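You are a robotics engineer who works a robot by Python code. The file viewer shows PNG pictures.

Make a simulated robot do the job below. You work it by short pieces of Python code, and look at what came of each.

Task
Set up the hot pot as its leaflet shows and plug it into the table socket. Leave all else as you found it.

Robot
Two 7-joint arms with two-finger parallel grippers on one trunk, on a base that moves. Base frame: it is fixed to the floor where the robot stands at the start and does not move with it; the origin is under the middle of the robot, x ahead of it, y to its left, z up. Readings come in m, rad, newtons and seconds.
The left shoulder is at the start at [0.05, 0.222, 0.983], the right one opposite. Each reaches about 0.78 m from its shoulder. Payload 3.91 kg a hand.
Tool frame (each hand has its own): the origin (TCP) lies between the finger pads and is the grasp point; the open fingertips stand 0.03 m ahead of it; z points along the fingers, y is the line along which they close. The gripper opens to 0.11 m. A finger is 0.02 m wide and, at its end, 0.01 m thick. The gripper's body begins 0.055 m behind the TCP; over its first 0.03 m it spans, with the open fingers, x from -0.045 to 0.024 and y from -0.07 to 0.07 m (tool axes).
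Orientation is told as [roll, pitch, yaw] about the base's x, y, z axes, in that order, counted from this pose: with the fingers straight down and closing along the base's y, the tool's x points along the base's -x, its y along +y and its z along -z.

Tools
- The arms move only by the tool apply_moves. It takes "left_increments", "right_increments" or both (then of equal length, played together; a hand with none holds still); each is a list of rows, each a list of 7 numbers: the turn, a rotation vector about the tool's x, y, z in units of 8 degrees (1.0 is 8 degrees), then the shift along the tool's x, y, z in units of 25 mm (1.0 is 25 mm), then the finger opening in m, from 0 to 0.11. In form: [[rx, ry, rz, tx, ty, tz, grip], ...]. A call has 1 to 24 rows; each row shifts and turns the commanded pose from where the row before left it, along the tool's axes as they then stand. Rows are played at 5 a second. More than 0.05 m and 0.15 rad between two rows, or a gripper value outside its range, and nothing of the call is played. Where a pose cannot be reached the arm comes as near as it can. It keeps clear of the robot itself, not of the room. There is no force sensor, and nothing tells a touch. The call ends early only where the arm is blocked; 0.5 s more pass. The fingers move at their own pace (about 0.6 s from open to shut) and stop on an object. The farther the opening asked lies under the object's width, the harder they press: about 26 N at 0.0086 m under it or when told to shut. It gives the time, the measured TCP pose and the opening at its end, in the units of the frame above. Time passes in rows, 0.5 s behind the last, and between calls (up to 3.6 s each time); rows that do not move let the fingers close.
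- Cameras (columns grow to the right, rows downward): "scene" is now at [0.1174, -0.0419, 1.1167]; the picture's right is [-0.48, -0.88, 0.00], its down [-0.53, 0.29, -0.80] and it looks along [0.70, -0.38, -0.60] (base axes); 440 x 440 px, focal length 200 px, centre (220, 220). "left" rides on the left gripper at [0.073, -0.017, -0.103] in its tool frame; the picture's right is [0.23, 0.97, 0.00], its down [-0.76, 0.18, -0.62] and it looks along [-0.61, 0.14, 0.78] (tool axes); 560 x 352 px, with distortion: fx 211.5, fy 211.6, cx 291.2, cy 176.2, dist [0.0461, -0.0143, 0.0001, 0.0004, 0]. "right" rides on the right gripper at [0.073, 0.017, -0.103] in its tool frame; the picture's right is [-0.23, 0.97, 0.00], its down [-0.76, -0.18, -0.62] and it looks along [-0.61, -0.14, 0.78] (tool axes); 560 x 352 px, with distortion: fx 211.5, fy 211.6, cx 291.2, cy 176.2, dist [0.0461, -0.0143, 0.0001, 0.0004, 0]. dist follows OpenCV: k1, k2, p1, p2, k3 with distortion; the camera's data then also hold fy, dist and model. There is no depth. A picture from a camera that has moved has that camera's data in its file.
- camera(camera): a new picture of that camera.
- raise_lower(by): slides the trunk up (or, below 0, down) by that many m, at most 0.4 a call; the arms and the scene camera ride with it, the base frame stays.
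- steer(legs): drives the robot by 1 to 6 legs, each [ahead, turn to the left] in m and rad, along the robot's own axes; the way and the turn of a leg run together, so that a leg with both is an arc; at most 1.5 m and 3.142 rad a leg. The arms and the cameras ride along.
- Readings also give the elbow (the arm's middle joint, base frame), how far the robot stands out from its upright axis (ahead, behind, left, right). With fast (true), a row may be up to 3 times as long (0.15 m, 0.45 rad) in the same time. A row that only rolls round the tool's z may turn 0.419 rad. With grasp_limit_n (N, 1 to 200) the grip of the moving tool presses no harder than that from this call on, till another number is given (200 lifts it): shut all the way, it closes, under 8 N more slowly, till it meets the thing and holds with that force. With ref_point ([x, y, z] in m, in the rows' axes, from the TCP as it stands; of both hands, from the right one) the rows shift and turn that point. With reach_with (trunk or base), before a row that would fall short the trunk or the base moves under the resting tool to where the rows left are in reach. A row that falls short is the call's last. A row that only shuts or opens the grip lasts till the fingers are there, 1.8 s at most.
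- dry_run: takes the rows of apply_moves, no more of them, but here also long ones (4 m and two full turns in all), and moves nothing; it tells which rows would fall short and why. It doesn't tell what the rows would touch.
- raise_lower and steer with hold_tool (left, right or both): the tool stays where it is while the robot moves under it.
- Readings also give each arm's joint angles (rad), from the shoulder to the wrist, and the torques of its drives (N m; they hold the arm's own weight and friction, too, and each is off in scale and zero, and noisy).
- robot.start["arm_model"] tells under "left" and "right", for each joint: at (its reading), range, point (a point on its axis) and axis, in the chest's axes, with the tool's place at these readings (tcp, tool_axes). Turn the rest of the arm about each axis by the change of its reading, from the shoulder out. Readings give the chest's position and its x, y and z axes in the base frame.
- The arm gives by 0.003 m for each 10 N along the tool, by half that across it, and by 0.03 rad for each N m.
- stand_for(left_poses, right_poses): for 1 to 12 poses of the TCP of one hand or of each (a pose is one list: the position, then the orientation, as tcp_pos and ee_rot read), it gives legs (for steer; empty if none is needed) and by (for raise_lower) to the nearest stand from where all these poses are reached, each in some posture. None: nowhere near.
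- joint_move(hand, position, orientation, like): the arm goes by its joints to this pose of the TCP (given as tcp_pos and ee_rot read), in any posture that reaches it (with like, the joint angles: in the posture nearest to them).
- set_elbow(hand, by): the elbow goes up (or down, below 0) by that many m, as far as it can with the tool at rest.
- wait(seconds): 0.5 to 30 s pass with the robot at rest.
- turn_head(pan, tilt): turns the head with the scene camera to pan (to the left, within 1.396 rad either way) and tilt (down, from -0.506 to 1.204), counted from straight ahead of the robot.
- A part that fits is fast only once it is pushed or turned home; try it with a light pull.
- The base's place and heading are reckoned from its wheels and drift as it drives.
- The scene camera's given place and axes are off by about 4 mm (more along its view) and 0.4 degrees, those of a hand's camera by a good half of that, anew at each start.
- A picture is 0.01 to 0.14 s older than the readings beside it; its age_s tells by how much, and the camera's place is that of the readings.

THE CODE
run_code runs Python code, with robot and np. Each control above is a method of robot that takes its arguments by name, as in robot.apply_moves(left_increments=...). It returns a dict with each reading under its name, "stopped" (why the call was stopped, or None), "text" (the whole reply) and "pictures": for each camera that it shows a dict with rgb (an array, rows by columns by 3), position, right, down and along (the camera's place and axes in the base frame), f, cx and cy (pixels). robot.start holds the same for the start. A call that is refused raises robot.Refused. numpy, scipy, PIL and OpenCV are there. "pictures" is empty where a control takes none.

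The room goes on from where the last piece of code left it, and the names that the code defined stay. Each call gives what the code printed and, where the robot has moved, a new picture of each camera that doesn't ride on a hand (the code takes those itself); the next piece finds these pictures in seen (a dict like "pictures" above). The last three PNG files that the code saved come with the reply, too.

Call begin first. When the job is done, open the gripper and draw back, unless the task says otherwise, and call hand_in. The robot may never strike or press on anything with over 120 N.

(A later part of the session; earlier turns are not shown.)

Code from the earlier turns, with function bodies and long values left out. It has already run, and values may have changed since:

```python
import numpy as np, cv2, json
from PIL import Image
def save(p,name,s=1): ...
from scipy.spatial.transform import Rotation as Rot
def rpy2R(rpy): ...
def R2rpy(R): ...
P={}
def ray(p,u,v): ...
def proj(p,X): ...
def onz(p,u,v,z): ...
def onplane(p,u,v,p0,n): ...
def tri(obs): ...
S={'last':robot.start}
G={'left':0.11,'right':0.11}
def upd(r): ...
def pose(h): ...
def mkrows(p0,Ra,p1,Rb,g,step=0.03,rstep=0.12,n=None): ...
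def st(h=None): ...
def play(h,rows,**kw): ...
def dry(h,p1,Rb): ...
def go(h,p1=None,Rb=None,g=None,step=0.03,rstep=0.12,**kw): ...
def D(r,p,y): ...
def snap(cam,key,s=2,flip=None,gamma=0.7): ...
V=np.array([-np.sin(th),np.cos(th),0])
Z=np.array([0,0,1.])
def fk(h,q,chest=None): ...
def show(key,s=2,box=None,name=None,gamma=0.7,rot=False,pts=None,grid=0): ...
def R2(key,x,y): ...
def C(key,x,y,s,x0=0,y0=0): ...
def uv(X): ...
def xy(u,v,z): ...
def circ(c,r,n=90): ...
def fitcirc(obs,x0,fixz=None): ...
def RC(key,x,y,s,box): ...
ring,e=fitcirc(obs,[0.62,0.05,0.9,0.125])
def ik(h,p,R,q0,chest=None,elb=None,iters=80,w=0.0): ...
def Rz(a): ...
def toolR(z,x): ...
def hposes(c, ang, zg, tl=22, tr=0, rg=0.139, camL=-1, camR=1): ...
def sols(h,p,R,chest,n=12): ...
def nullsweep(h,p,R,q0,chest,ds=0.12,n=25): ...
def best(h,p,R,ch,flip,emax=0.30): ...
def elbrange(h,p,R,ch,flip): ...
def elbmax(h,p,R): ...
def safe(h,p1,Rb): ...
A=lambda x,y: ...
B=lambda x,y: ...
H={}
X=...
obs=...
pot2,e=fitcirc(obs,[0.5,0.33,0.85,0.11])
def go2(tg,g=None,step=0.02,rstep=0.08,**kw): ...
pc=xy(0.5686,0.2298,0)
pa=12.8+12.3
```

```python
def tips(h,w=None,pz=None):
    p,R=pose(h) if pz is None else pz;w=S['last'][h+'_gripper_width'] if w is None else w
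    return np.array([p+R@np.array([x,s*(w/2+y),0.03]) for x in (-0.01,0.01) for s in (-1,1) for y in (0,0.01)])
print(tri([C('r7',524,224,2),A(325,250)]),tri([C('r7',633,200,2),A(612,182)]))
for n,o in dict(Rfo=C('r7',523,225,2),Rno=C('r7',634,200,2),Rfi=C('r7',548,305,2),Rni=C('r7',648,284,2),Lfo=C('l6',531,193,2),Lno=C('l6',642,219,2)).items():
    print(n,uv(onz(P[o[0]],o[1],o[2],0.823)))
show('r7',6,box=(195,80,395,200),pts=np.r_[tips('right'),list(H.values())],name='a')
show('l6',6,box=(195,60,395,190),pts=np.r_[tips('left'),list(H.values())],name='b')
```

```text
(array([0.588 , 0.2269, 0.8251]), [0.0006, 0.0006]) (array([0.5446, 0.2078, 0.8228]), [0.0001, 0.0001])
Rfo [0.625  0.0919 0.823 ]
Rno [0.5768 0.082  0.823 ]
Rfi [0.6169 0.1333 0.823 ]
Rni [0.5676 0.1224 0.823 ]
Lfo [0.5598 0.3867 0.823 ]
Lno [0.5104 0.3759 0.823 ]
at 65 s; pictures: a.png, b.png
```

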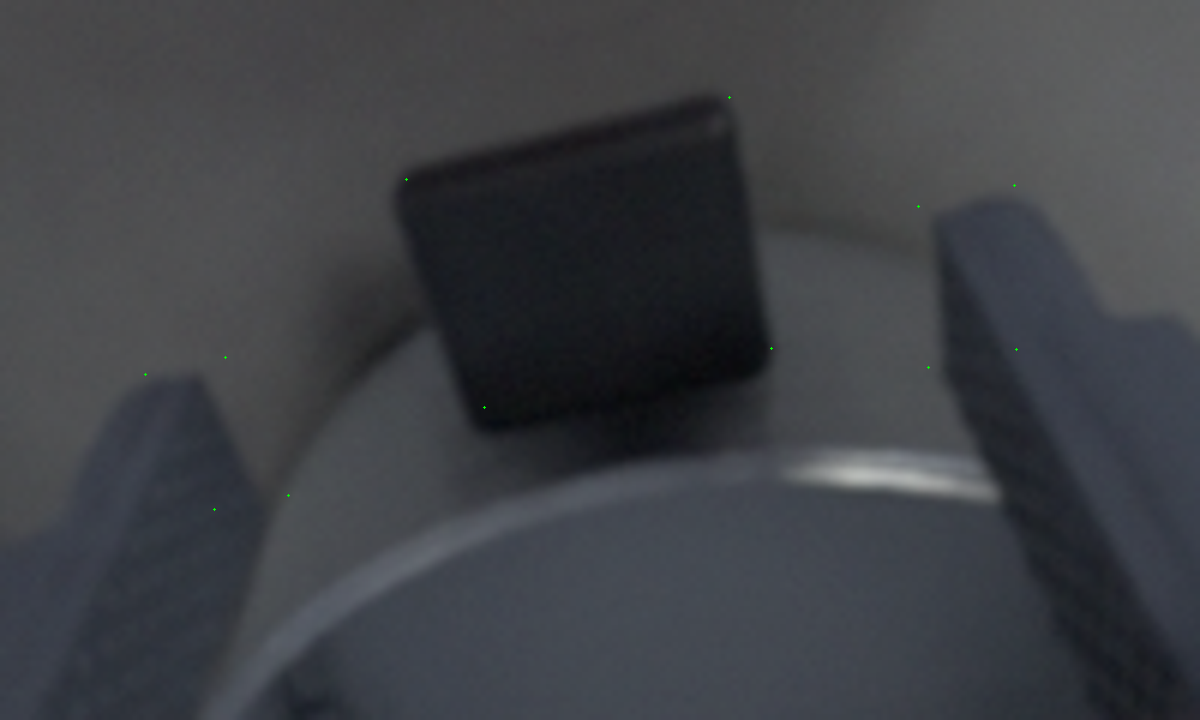

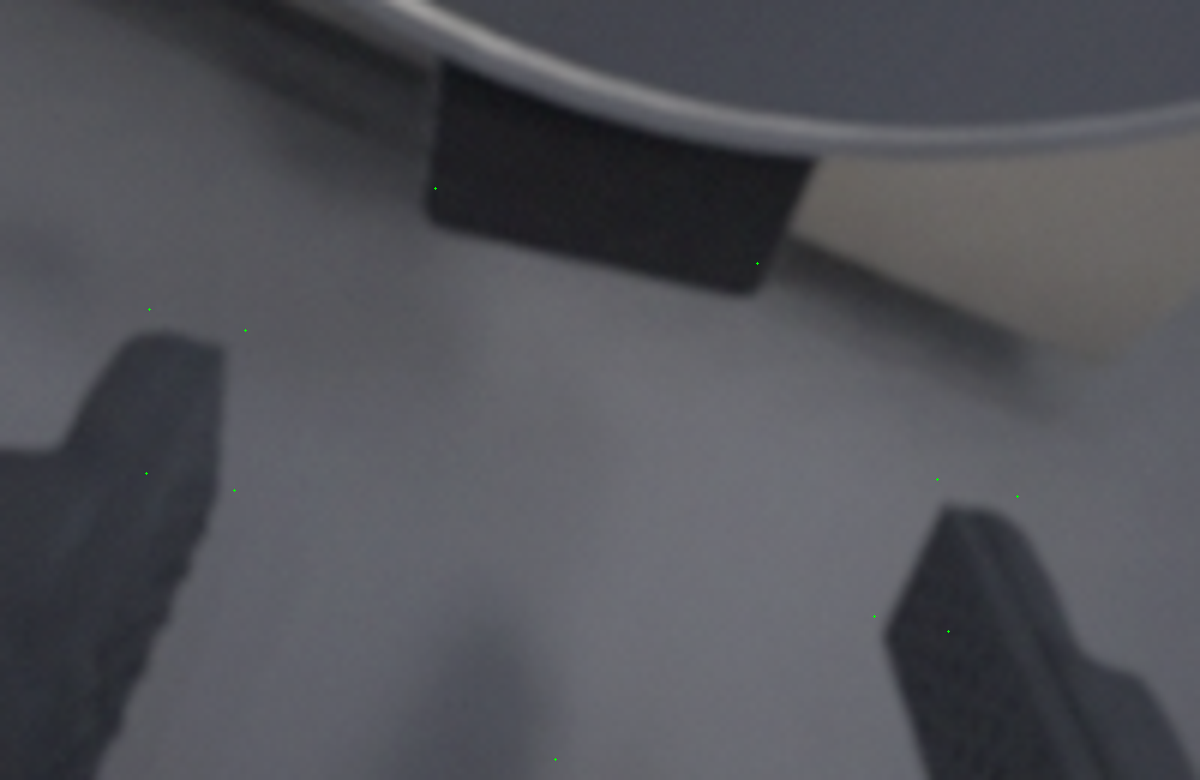

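```python
CMD={h:pose(h) for h in ('left','right')}
def mv(tg,g=None,step=0.02,rstep=0.08,n=None,quiet=False,**kw):
    if n is None:
        n=1
        for h in tg:
            p0,Ra=CMD[h];n=max(n,int(np.ceil(max(np.linalg.norm(tg[h][0]-p0)/step,Rot.from_matrix(Ra.T@tg[h][1]).magnitude()/rstep))))
    for h in tg:
        if g is not None: G[h]=g
    rows={h:mkrows(*CMD[h],np.array(tg[h][0],float),tg[h][1],G[h],n=n) for h in tg}
    for i in range(0,n,24):
        r=upd(robot.apply_moves(**{h+'_increments':rows[h][i:i+24] for h in tg},**kw))
        if r['stopped'] or 'short' in r['text']: print('STOPPED',r['stopped'],r['text'][:300]);break
    for h in tg:
        p,R=pose(h)
        CMD[h]=(p,R) if (r['stopped'] or 'short' in r['text']) else (np.array(tg[h][0],float),tg[h][1])
        if not quiet: print(h,uv(p),'err',((uv(p)-uv(tg[h][0]))*1000).round(1),np.degrees(Rot.from_matrix(R@tg[h][1].T).as_rotvec()).round(1),'w',r[h+'_gripper_width'],'elb',uv(r[h+'_elbow']).round(2),'tq',r[h+'_joint torques'])
    return r
def hposes(c,ang,zg,tl=22,tr=0,rg=0.139,camL=-1,camR=1,dep=0.015):
    a=np.radians(ang);l=np.array([-np.sin(a),np.cos(a),0]);out={}
    for h,o,t,cam in (('left',l,tl,camL),('right',-l,tr,camR)):
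        z=-Z*np.cos(np.radians(t))+o*np.sin(np.radians(t))
        tip=np.array([c[0],c[1],zg])+o*rg
        out[h]=(tip-z*dep,toolR(z,cam*o))
    return out
pc=xy(0.568,0.233,0);pa=12.8+12.6
mv(hposes(pc,pa,0.85),g=0.072)
mv(hposes(pc,pa,0.818),step=0.01)
snap('right','r8');snap('left','l7');snap('scene','s11');show('s11',5,box=(0,130,280,310))
```

```text
left [0.5391 0.3656 0.8631] err [ 0.2  2.4 -0.8] [-0.3 -0.2 -0.3] w 0.0717 elb [0.28 0.3  1.14] tq [17.21, 2.21, 2.17, -2.23, -0.23, -0.12, 0.07]
right [0.5971 0.0986 0.8674] err [-1.2  1.2  2.4] [ 0.  0. -0.] w 0.0717 elb [ 0.54 -0.17  1.15] tq [15.91, 0.23, 4.96, -0.15, -0.03, 0.12, -0.01]
left [0.5399 0.3646 0.8323] err [1.  1.5 0.4] [-0.2 -0.3 -0.3] w 0.0717 elb [0.29 0.29 1.12] tq [16.35, 1.46, 2.5, -2.47, -0.23, -0.15, 0.03]
right [0.5983 0.0972 0.835 ] err [-0.  -0.2  2. ] [ 0.  0. -0.] w 0.0717 elb [ 0.54 -0.16  1.13] tq [16.18, -0.12, 5.16, -0.79, -0.05, 0.11, -0.05]
at 67 s; pictures: scene, r8.png, l7.png, s11.png
```

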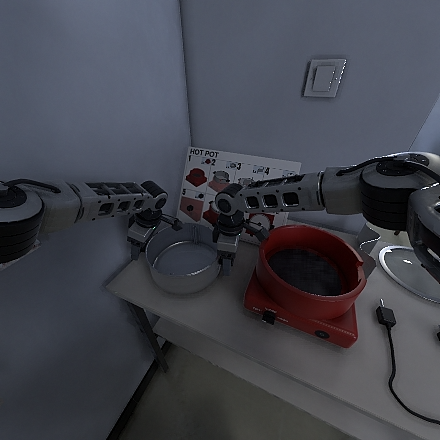

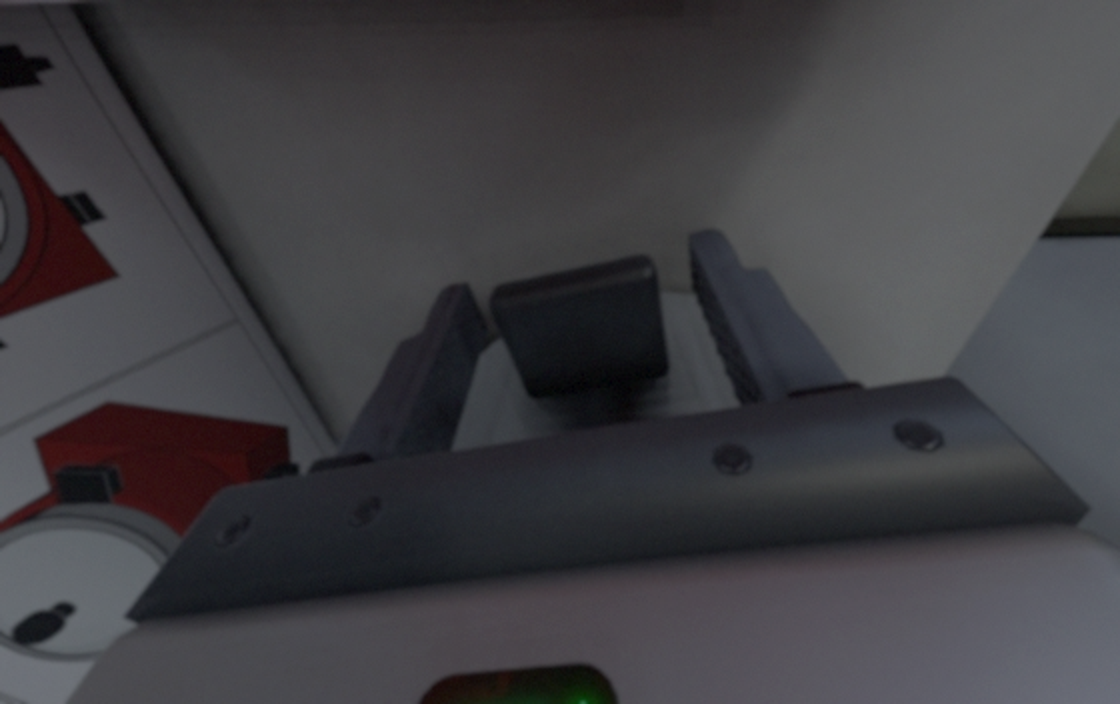

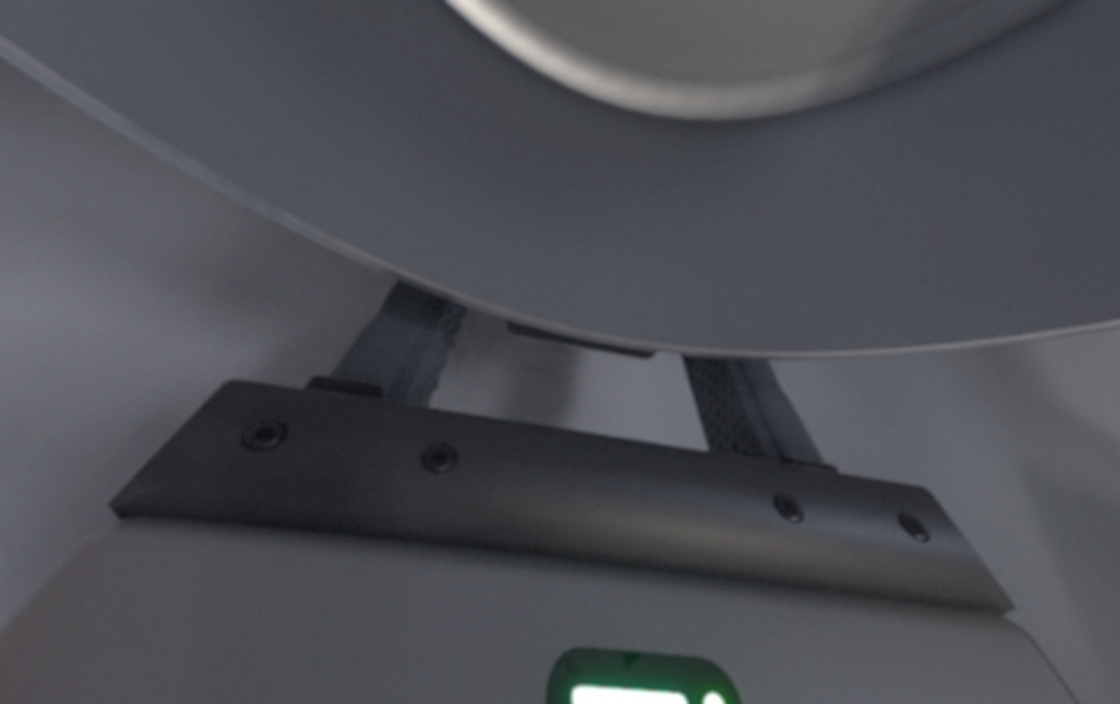

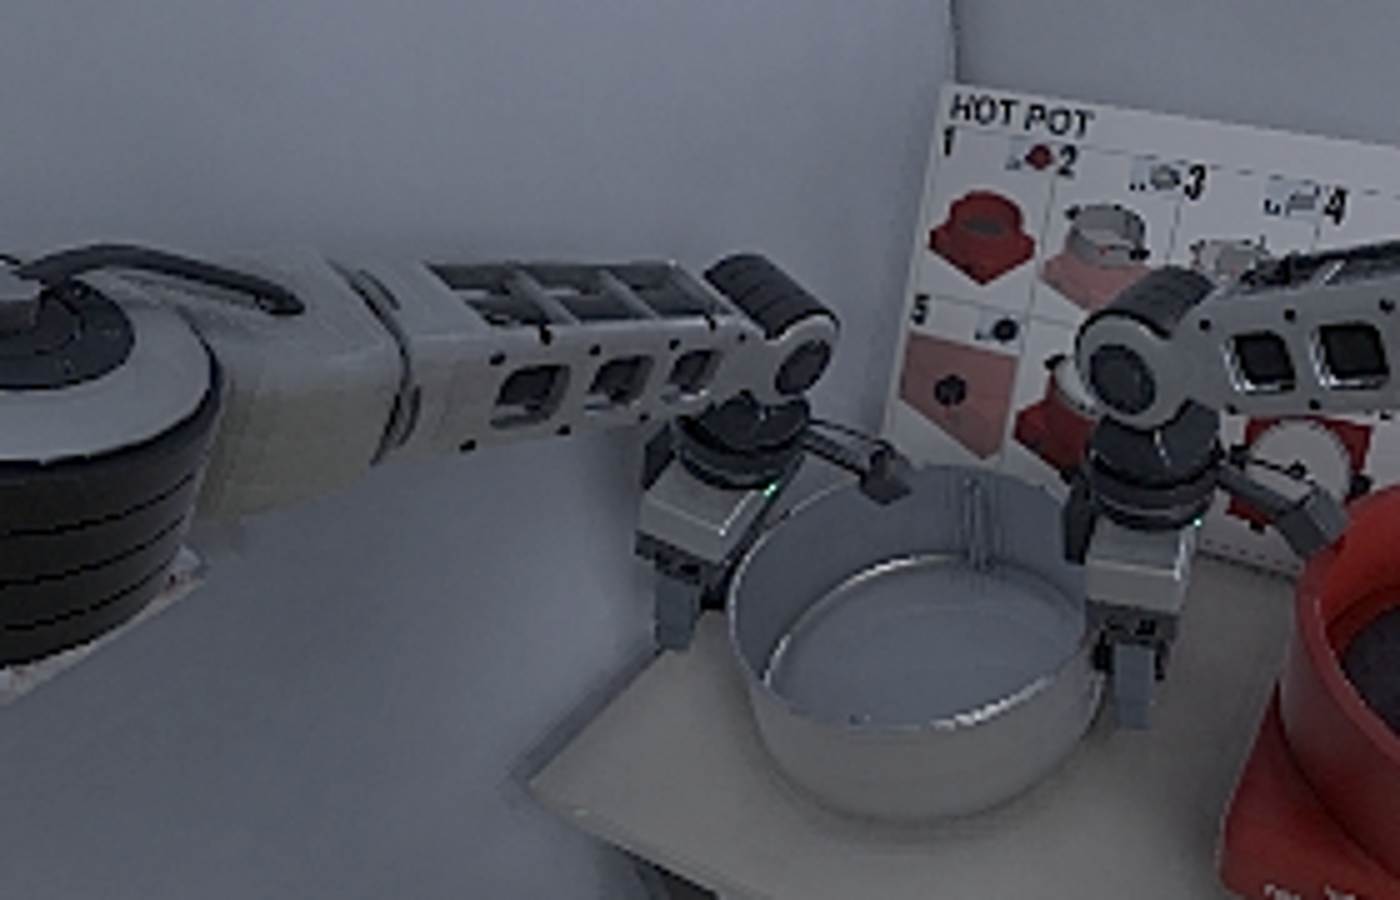

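```python
for h,o in (('right',[C('r8',491,298,2),C('r8',656,268,2)]),('left',[C('l7',506,330,2),C('l7',654,358,2)])):
    p,R=pose(h)
    for k,u,v in o:
        X=onz(P[k],u,v,0.824);print(h,uv(X),R.T@(X-p))
print(uv(tri([C('l7',506,330,2),C('l6',531,193,2),C('l5',578,52,2)])[0]),uv(tri([C('l7',654,358,2),C('l6',642,219,2),C('l5',659,77,2)])[0]))
print(uv(tri([C('r8',491,298,2),C('r7',523,225,2),A(325,250)])[0]),uv(tri([C('r8',656,268,2),C('r7',634,200,2),A(612,182)])[0]))
```

```text
right [0.6249 0.0922 0.824 ] [ 0.0106 -0.0249  0.011 ]
right [0.5749 0.0825 0.824 ] [0.0093 0.026  0.011 ]
left [0.5592 0.3865 0.824 ] [-0.0129 -0.0235  0.0141]
left [0.508  0.3755 0.824 ] [-0.0131  0.0288  0.0141]
[0.5605 0.3796 0.8291] [0.5141 0.3686 0.83  ]
[0.6238 0.0903 0.8274] [0.5768 0.0805 0.8279]
at 67 s; pictures: none, as the robot has not moved
```

```python
mv({'left':(CMD['left'][0]+xy(-0.0005,-0.004,0.002),CMD['left'][1]),'right':(CMD['right'][0]+xy(0,0,0.001),CMD['right'][1])})
mv(dict(CMD),g=0.0,n=1)
mv(dict(CMD),n=2)
snap('right','r9');snap('left','l8')
def shift(d,hs=('left','right')): return {h:(CMD[h][0]+d,CMD[h][1]) for h in hs}
mv(shift(0.02*Z),step=0.005)
snap('right','r10');snap('left','l9');snap('scene','s12');show('s12',5,box=(0,130,280,310))
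a=np.hstack([P['r9']['rgb'][60:260,150:430],P['r10']['rgb'][60:260,150:430]]);b=np.hstack([P['l8']['rgb'][60:260,150:430],P['l9']['rgb'][60:260,150:430]])
Image.fromarray((255*(np.vstack([a,b])/255)**0.6).astype(np.uint8)).resize((1400,1000),Image.BICUBIC).save('a.png')
```

```text
left [0.5391 0.3604 0.8338] err [ 0.7  1.2 -0.1] [-0.2 -0.3 -0.3] w 0.0717 elb [0.28 0.29 1.12] tq [17.19, 1.81, 2.31, -3.13, -0.16, -0.27, -0.06]
right [0.5968 0.0978 0.8348] err [-1.5  0.5  0.8] [ 0.2 -0.1 -0. ] w 0.0717 elb [ 0.54 -0.16  1.13] tq [16.56, 0.54, 4.92, -0.56, 0.01, 0.02, -0.04]
left [0.5392 0.3605 0.8341] err [0.8 1.3 0.2] [-0.2 -0.3 -0.3] w 0.0497 elb [0.28 0.29 1.12] tq [17.11, 1.51, 2.15, -2.17, -0.3, -0.17, 0.05]
right [0.5968 0.098  0.8349] err [-1.5  0.7  0.9] [ 0.  0. -0.] w 0.0496 elb [ 0.54 -0.16  1.13] tq [16.74, -0.18, 4.97, -0.09, -0.17, 0.11, 0.13]
left [0.5392 0.3605 0.8341] err [0.8 1.3 0.2] [-0.2 -0.3 -0.3] w 0.0497 elb [0.28 0.29 1.12] tq [16.64, 0.9, 2.61, -3.1, -0.17, -0.4, -0.16]
right [0.5968 0.0979 0.8349] err [-1.5  0.6  0.9] [ 0.  -0.1 -0. ] w 0.0497 elb [ 0.54 -0.16  1.13] tq [16.58, 0.05, 5.21, -1.13, 0.12, -0.06, -0.17]
left [0.538  0.3595 0.8537] err [-0.4  0.4 -0.2] [-0.2 -0.1 -0. ] w 0.0497 elb [0.28 0.3  1.14] tq [18.37, 0.48, 3.47, -1.49, 0.09, -0.1, -0.1]
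right [0.5975 0.0989 0.8546] err [-0.9  1.5  0.6] [0.2 0.  0.2] w 0.0497 elb [ 0.54 -0.17  1.15] tq [17.48, -0.11, 6.35, -0.92, 0.09, 0.6, 0.12]
at 71 s; pictures: scene, l9.png, s12.png, a.png
```

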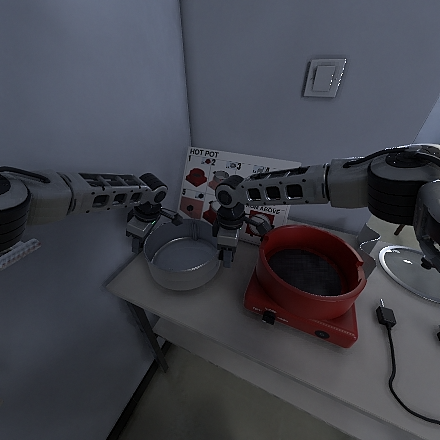

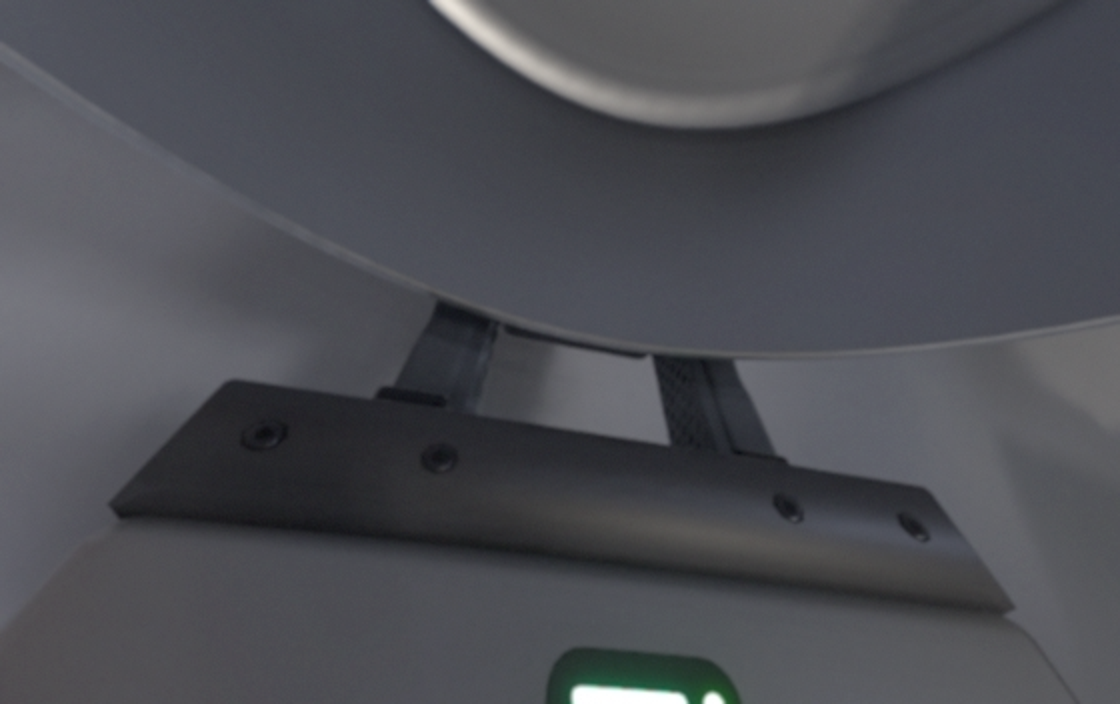

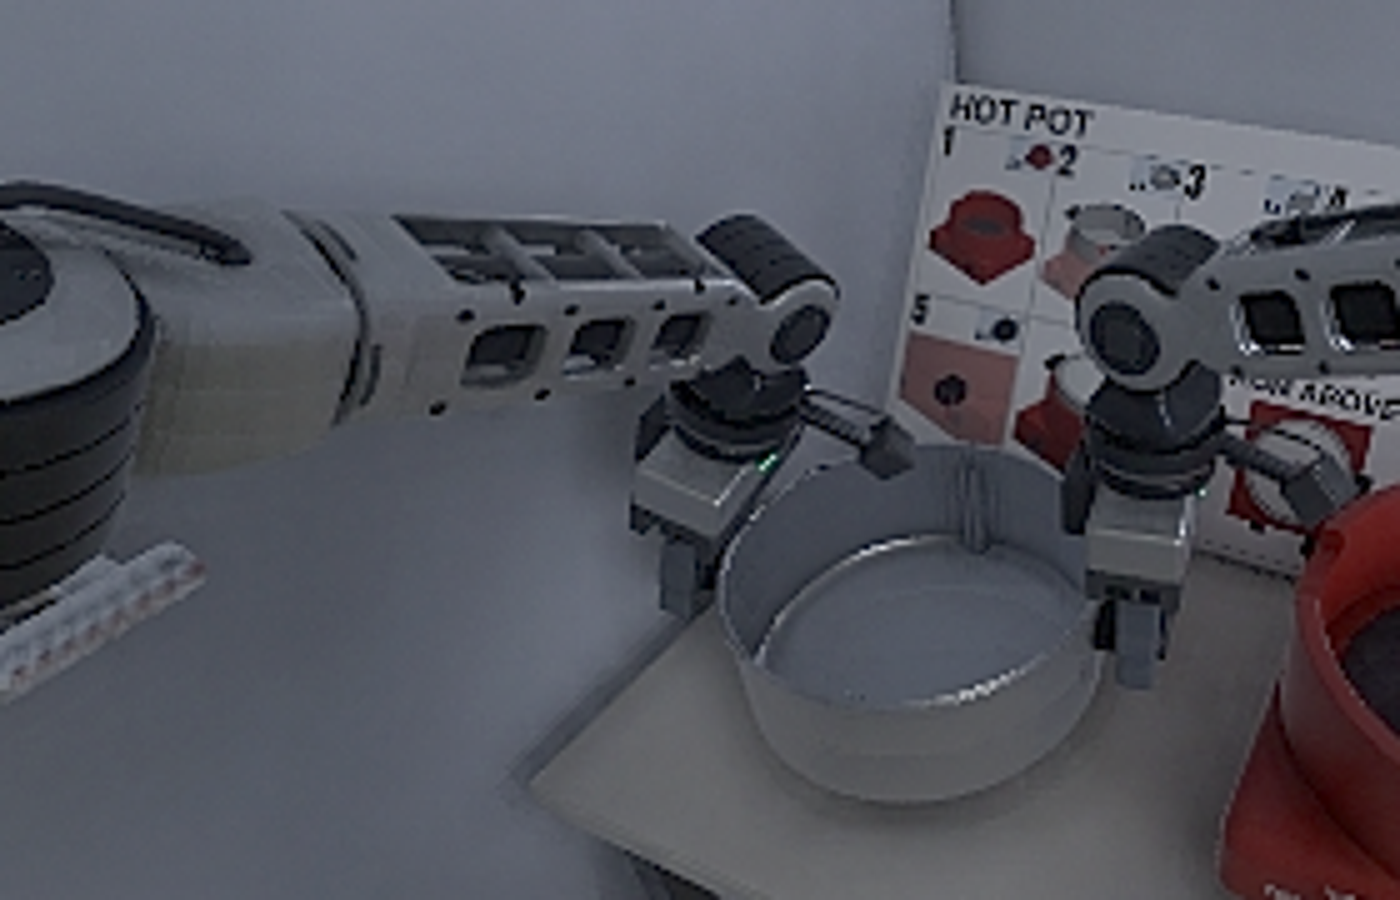

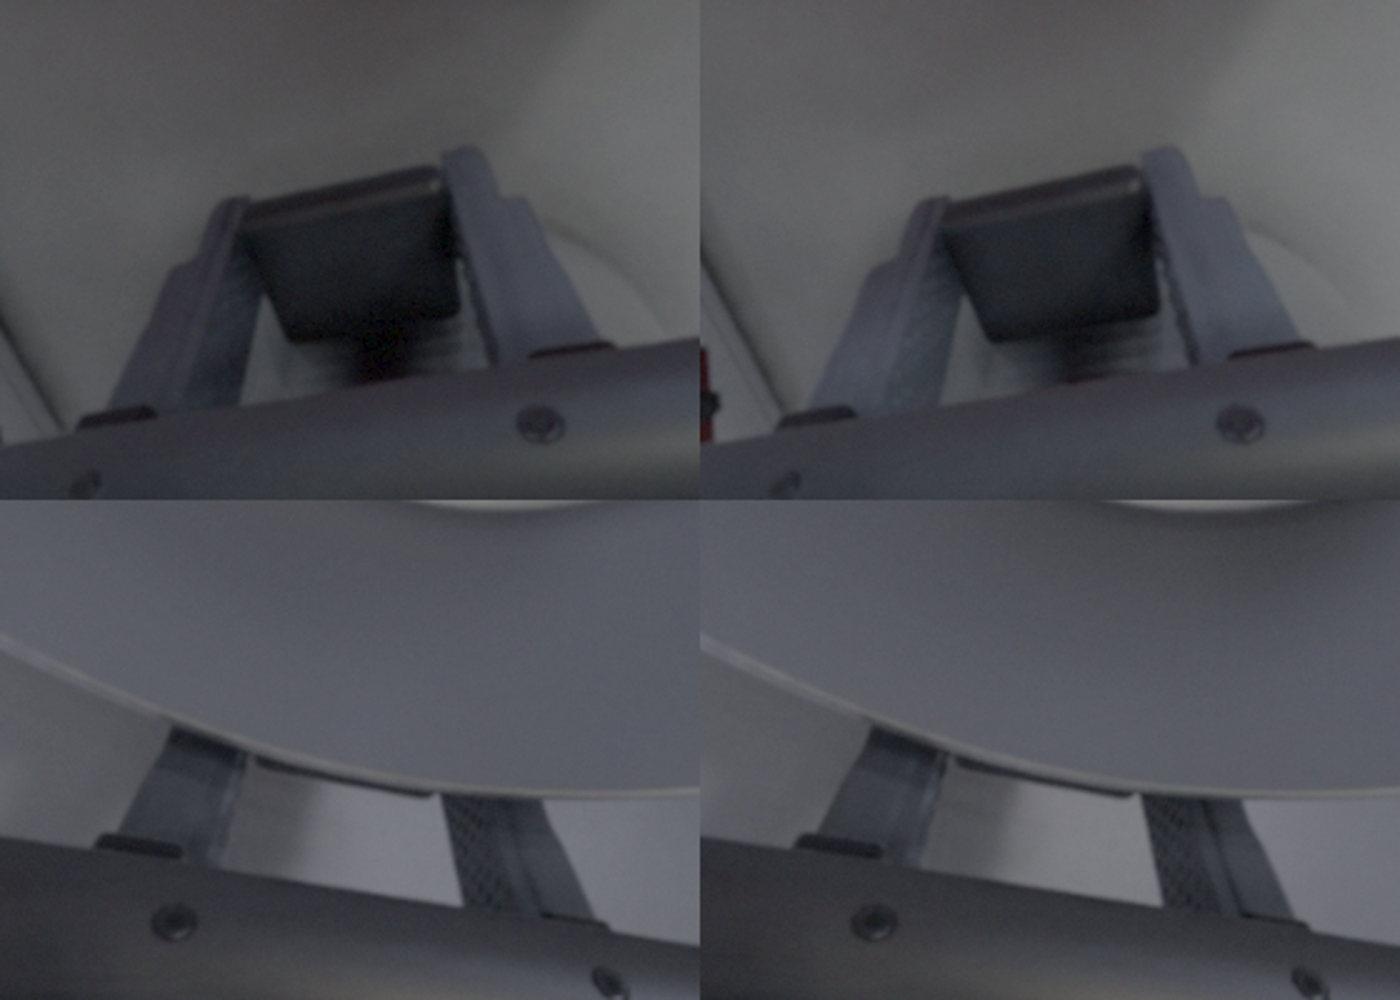

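```python
POT=[xy(0.5685,0.231,0.775),np.radians(12.8+12.45)]
def mvpot(c,a=None,**kw):
    a=POT[1] if a is None else a
    # piecewise so that both hands follow one rigid motion
    c=np.array(c,float);step=kw.pop('step',0.015)
    n=max(1,int(np.ceil(max(np.linalg.norm(c-POT[0])/step,abs(a-POT[1])/0.04))))
    rows={h:[] for h in CMD};cur=dict(CMD)
    for i in range(1,n+1):
        ci=POT[0]+(c-POT[0])*i/n;Ri=Rz((a-POT[1])*i/n)
        for h in CMD:
            nx=(ci+Ri@(CMD[h][0]-POT[0]),Ri@CMD[h][1]);rows[h]+=mkrows(*cur[h],*nx,G[h],n=1);cur[h]=nx
    assert n<=24
    d=robot.dry_run(**{h+'_increments':rows[h] for h in rows})['text']
    if not d.startswith('every'): print(d);return
    r=upd(robot.apply_moves(**{h+'_increments':rows[h] for h in rows},**kw))
    if r['stopped']: print('STOPPED',r['stopped'])
    for h in CMD:
        CMD[h]=cur[h];p,R=pose(h)
        print(h,uv(p),'err',((uv(p)-uv(cur[h][0]))*1000).round(1),np.degrees(Rot.from_matrix(R@cur[h][1].T).as_rotvec()).round(1),'w',r[h+'_gripper_width'],'elb',uv(r[h+'_elbow']).round(2),'tq',r[h+'_joint torques'])
    POT[0],POT[1]=c,a
    return r
mvpot(xy(0.5685,0.226,0.935))
snap('right','r11');snap('scene','s13',2.5)
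```

```text
left [0.5378 0.3556 1.0131] err [-0.6  1.4 -0.8] [-0.2 -0.1 -0.1] w 0.0497 elb [0.26 0.3  1.22] tq [17.47, 1.16, 4.19, -2.37, -0.07, -0.1, -0.21]
right [0.5978 0.0926 1.0145] err [-0.6  0.2  0.5] [ 0.2  0.1 -0.1] w 0.0497 elb [ 0.53 -0.19  1.22] tq [16.7, 0.77, 6.01, -1.09, -0.09, 0.39, -0.01]
at 73 s; pictures: scene, r11.png, s13.png
```

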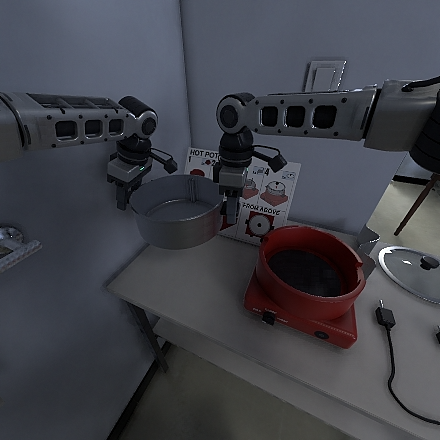

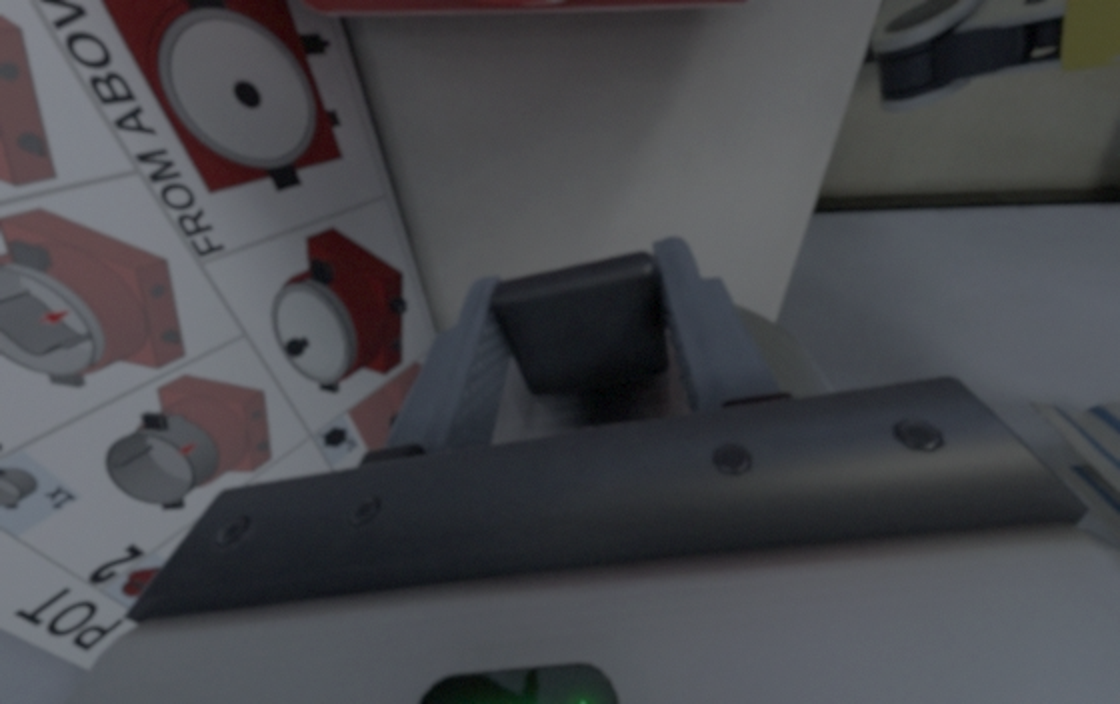

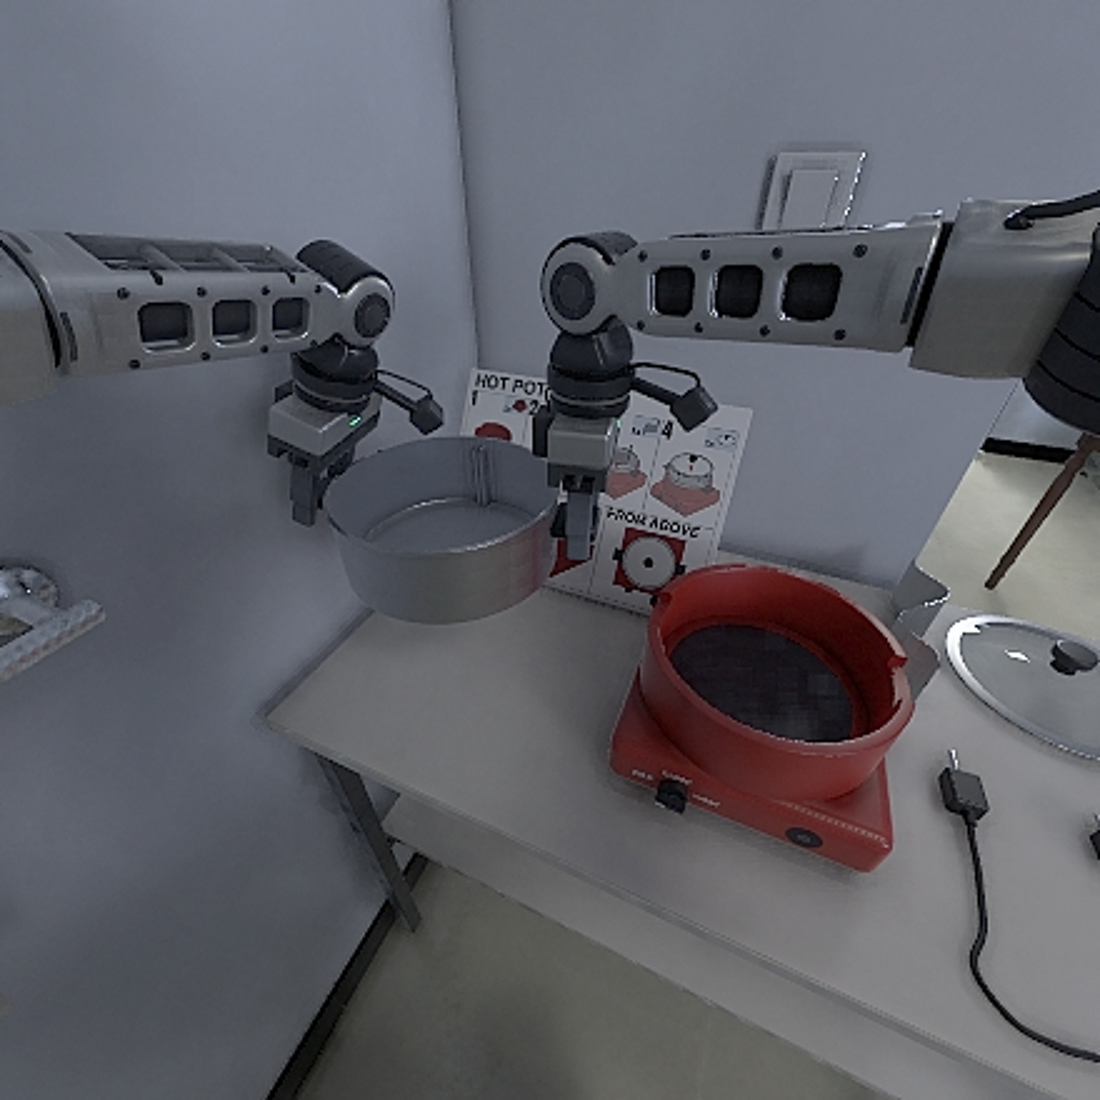

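```python
def rebase(b0,b1):
    d=b1[2]-b0[2];c0=np.array([b0[0],b0[1],0]);c1=np.array([b1[0],b1[1],0])
    for h in CMD: CMD[h]=(c1+Rz(d)@(CMD[h][0]-c0),Rz(d)@CMD[h][1])
    return lambda X:c1+Rz(d)@(X-c0),d
b0=S['last']['robot x, y, heading']
r=upd(robot.steer(legs=[[0,float(np.radians(13.5)-b0[2])]]));b1=r['robot x, y, heading']
f,d=rebase(b0,b1);POT[0]=f(POT[0]);POT[1]+=d
st();print(uv(POT[0]),np.degrees(POT[1]))
for h in CMD: print(h,uv(pose(h)[0]-CMD[h][0])*1000,np.degrees(Rot.from_matrix(pose(h)[1]@CMD[h][1].T).as_rotvec()))
snap('right','r12');snap('scene','s14',2.5)
```

```text
left pos [0.6668 0.2421 1.0127] rpy [  0.1 -21.7  86.3] w 0.0497 q [1.89, 0.202, -2.056, 0.929, 1.714, -1.569, 1.915] tq [17.57, -0.16, 4.21, -1.99, 0.17, -0.05, -0.26] elb [0.3876, 0.2619, 1.2172]
right pos [ 0.6519 -0.0258  1.014 ] rpy [-0.1 -0.2 86.3] w 0.0497 q [1.901, 0.295, -1.869, 1.255, 1.932, -1.485, -0.38] tq [17.08, -0.22, 6.67, -1.72, 0.02, 0.56, -0.01] elb [0.5085, -0.2781, 1.2216]
t 75.1 stopped None chest [0.1251, -0.0706, 1.1326] base [0.1247, -0.0722, 0.233]
[ 0.6667 -0.0388  0.935 ] -3.512481315567326
left [ 1.9237  0.3257 -1.2078] [-0.3383  0.074  -0.2715]
right [1.4987 0.7337 0.    ] [ 0.1646 -0.1249 -0.293 ]
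at 75 s; pictures: scene, r12.png, s14.png
```

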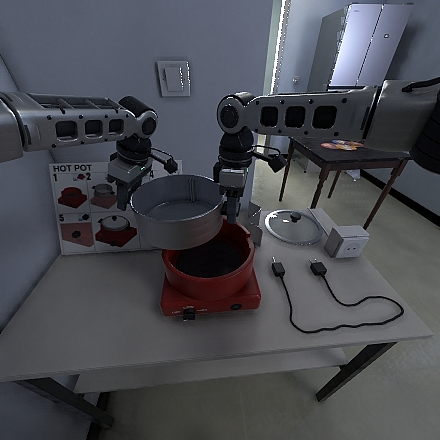

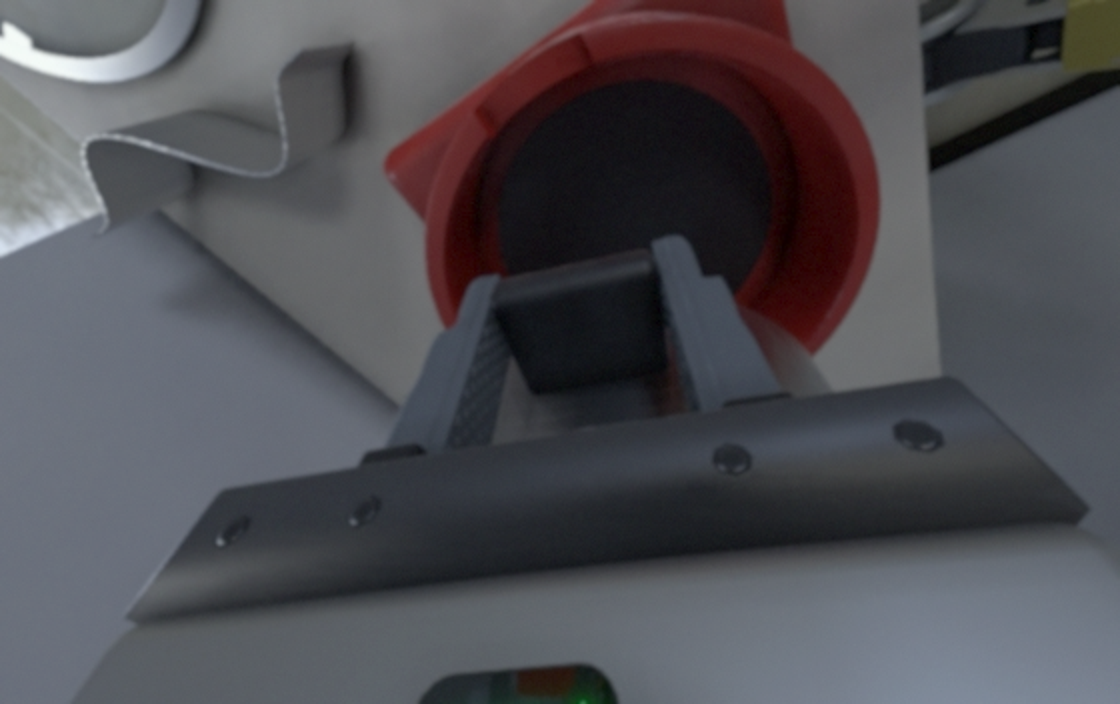

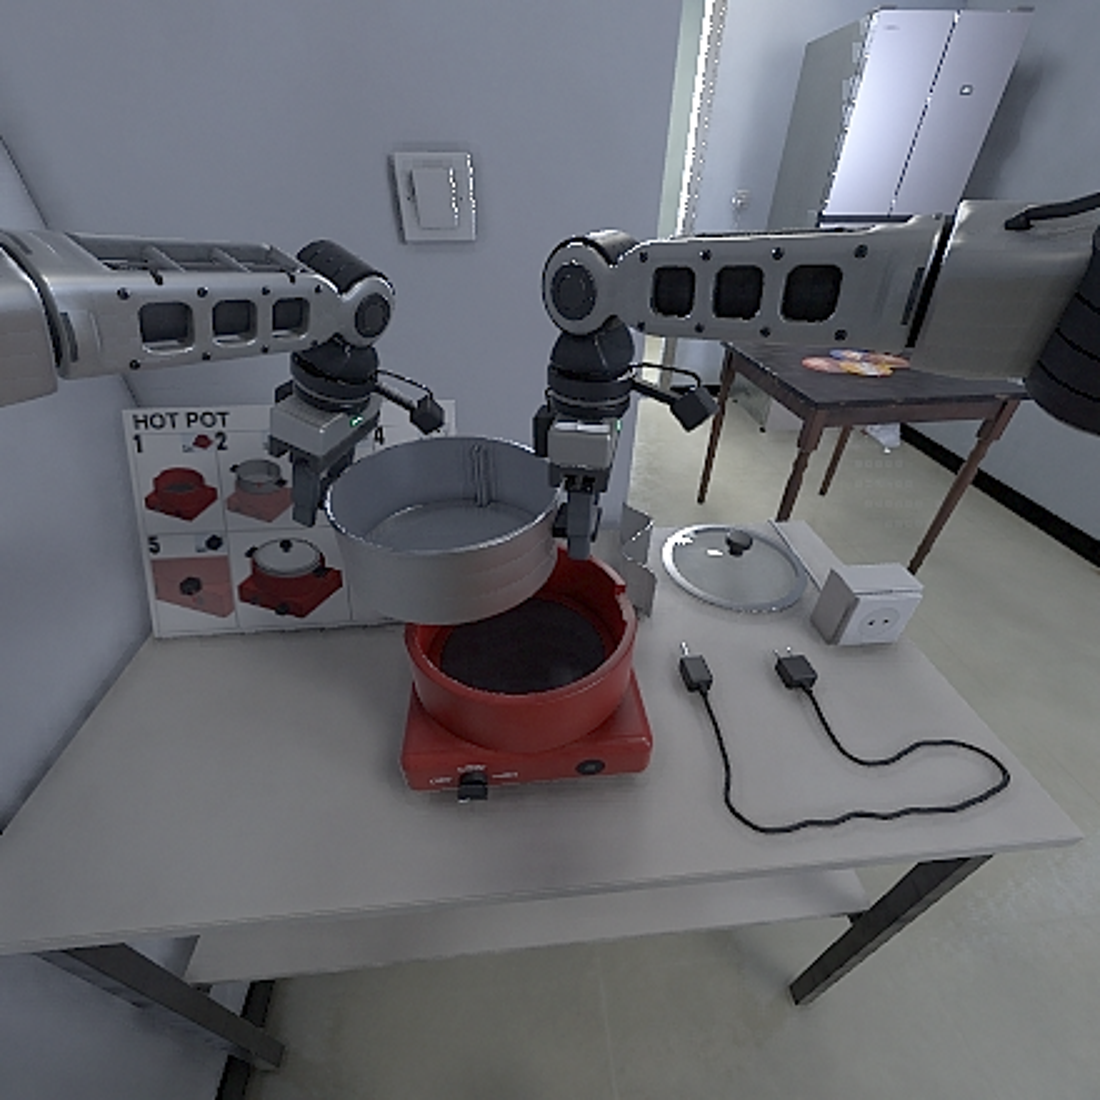

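```python
dd=np.mean([pose(h)[0]-CMD[h][0] for h in CMD],0);dd[2]=0
for h in CMD: CMD[h]=(CMD[h][0]+dd,CMD[h][1])
POT[0]=POT[0]+dd
mvpot(xy(0.625,-0.07,0.935),np.radians(12.8))
snap('right','r13');snap('scene','s15')
r0=np.r_[circ([ring[0],ring[1],0.896],0.124),circ([ring[0],ring[1],0.896],0.114)]
show('r12',4,box=(190,0,460,200),pts=r0,name='a')
show('r13',4,box=(150,0,450,200),pts=r0,name='b')
show('s15',6,box=(130,160,290,330),pts=r0,name='c')
```

```text
left [0.621  0.0617 1.013 ] err [-2.2  0.1 -0.9] [-0.1 -0.2 -0.2] w 0.0497 elb [0.43 0.2  1.24] tq [16.08, 2.27, 4.27, -2.65, -0.18, -0.69, -0.59]
right [ 0.6227 -0.2081  1.0134] err [-2.6 -1.2 -0.6] [ 0.3 -0.2 -0.2] w 0.0497 elb [ 0.43 -0.42  1.22] tq [16.93, 0.73, 6.19, -1.6, -0.3, -0.05, -0.09]
at 77 s; pictures: scene, a.png, b.png, c.png
```

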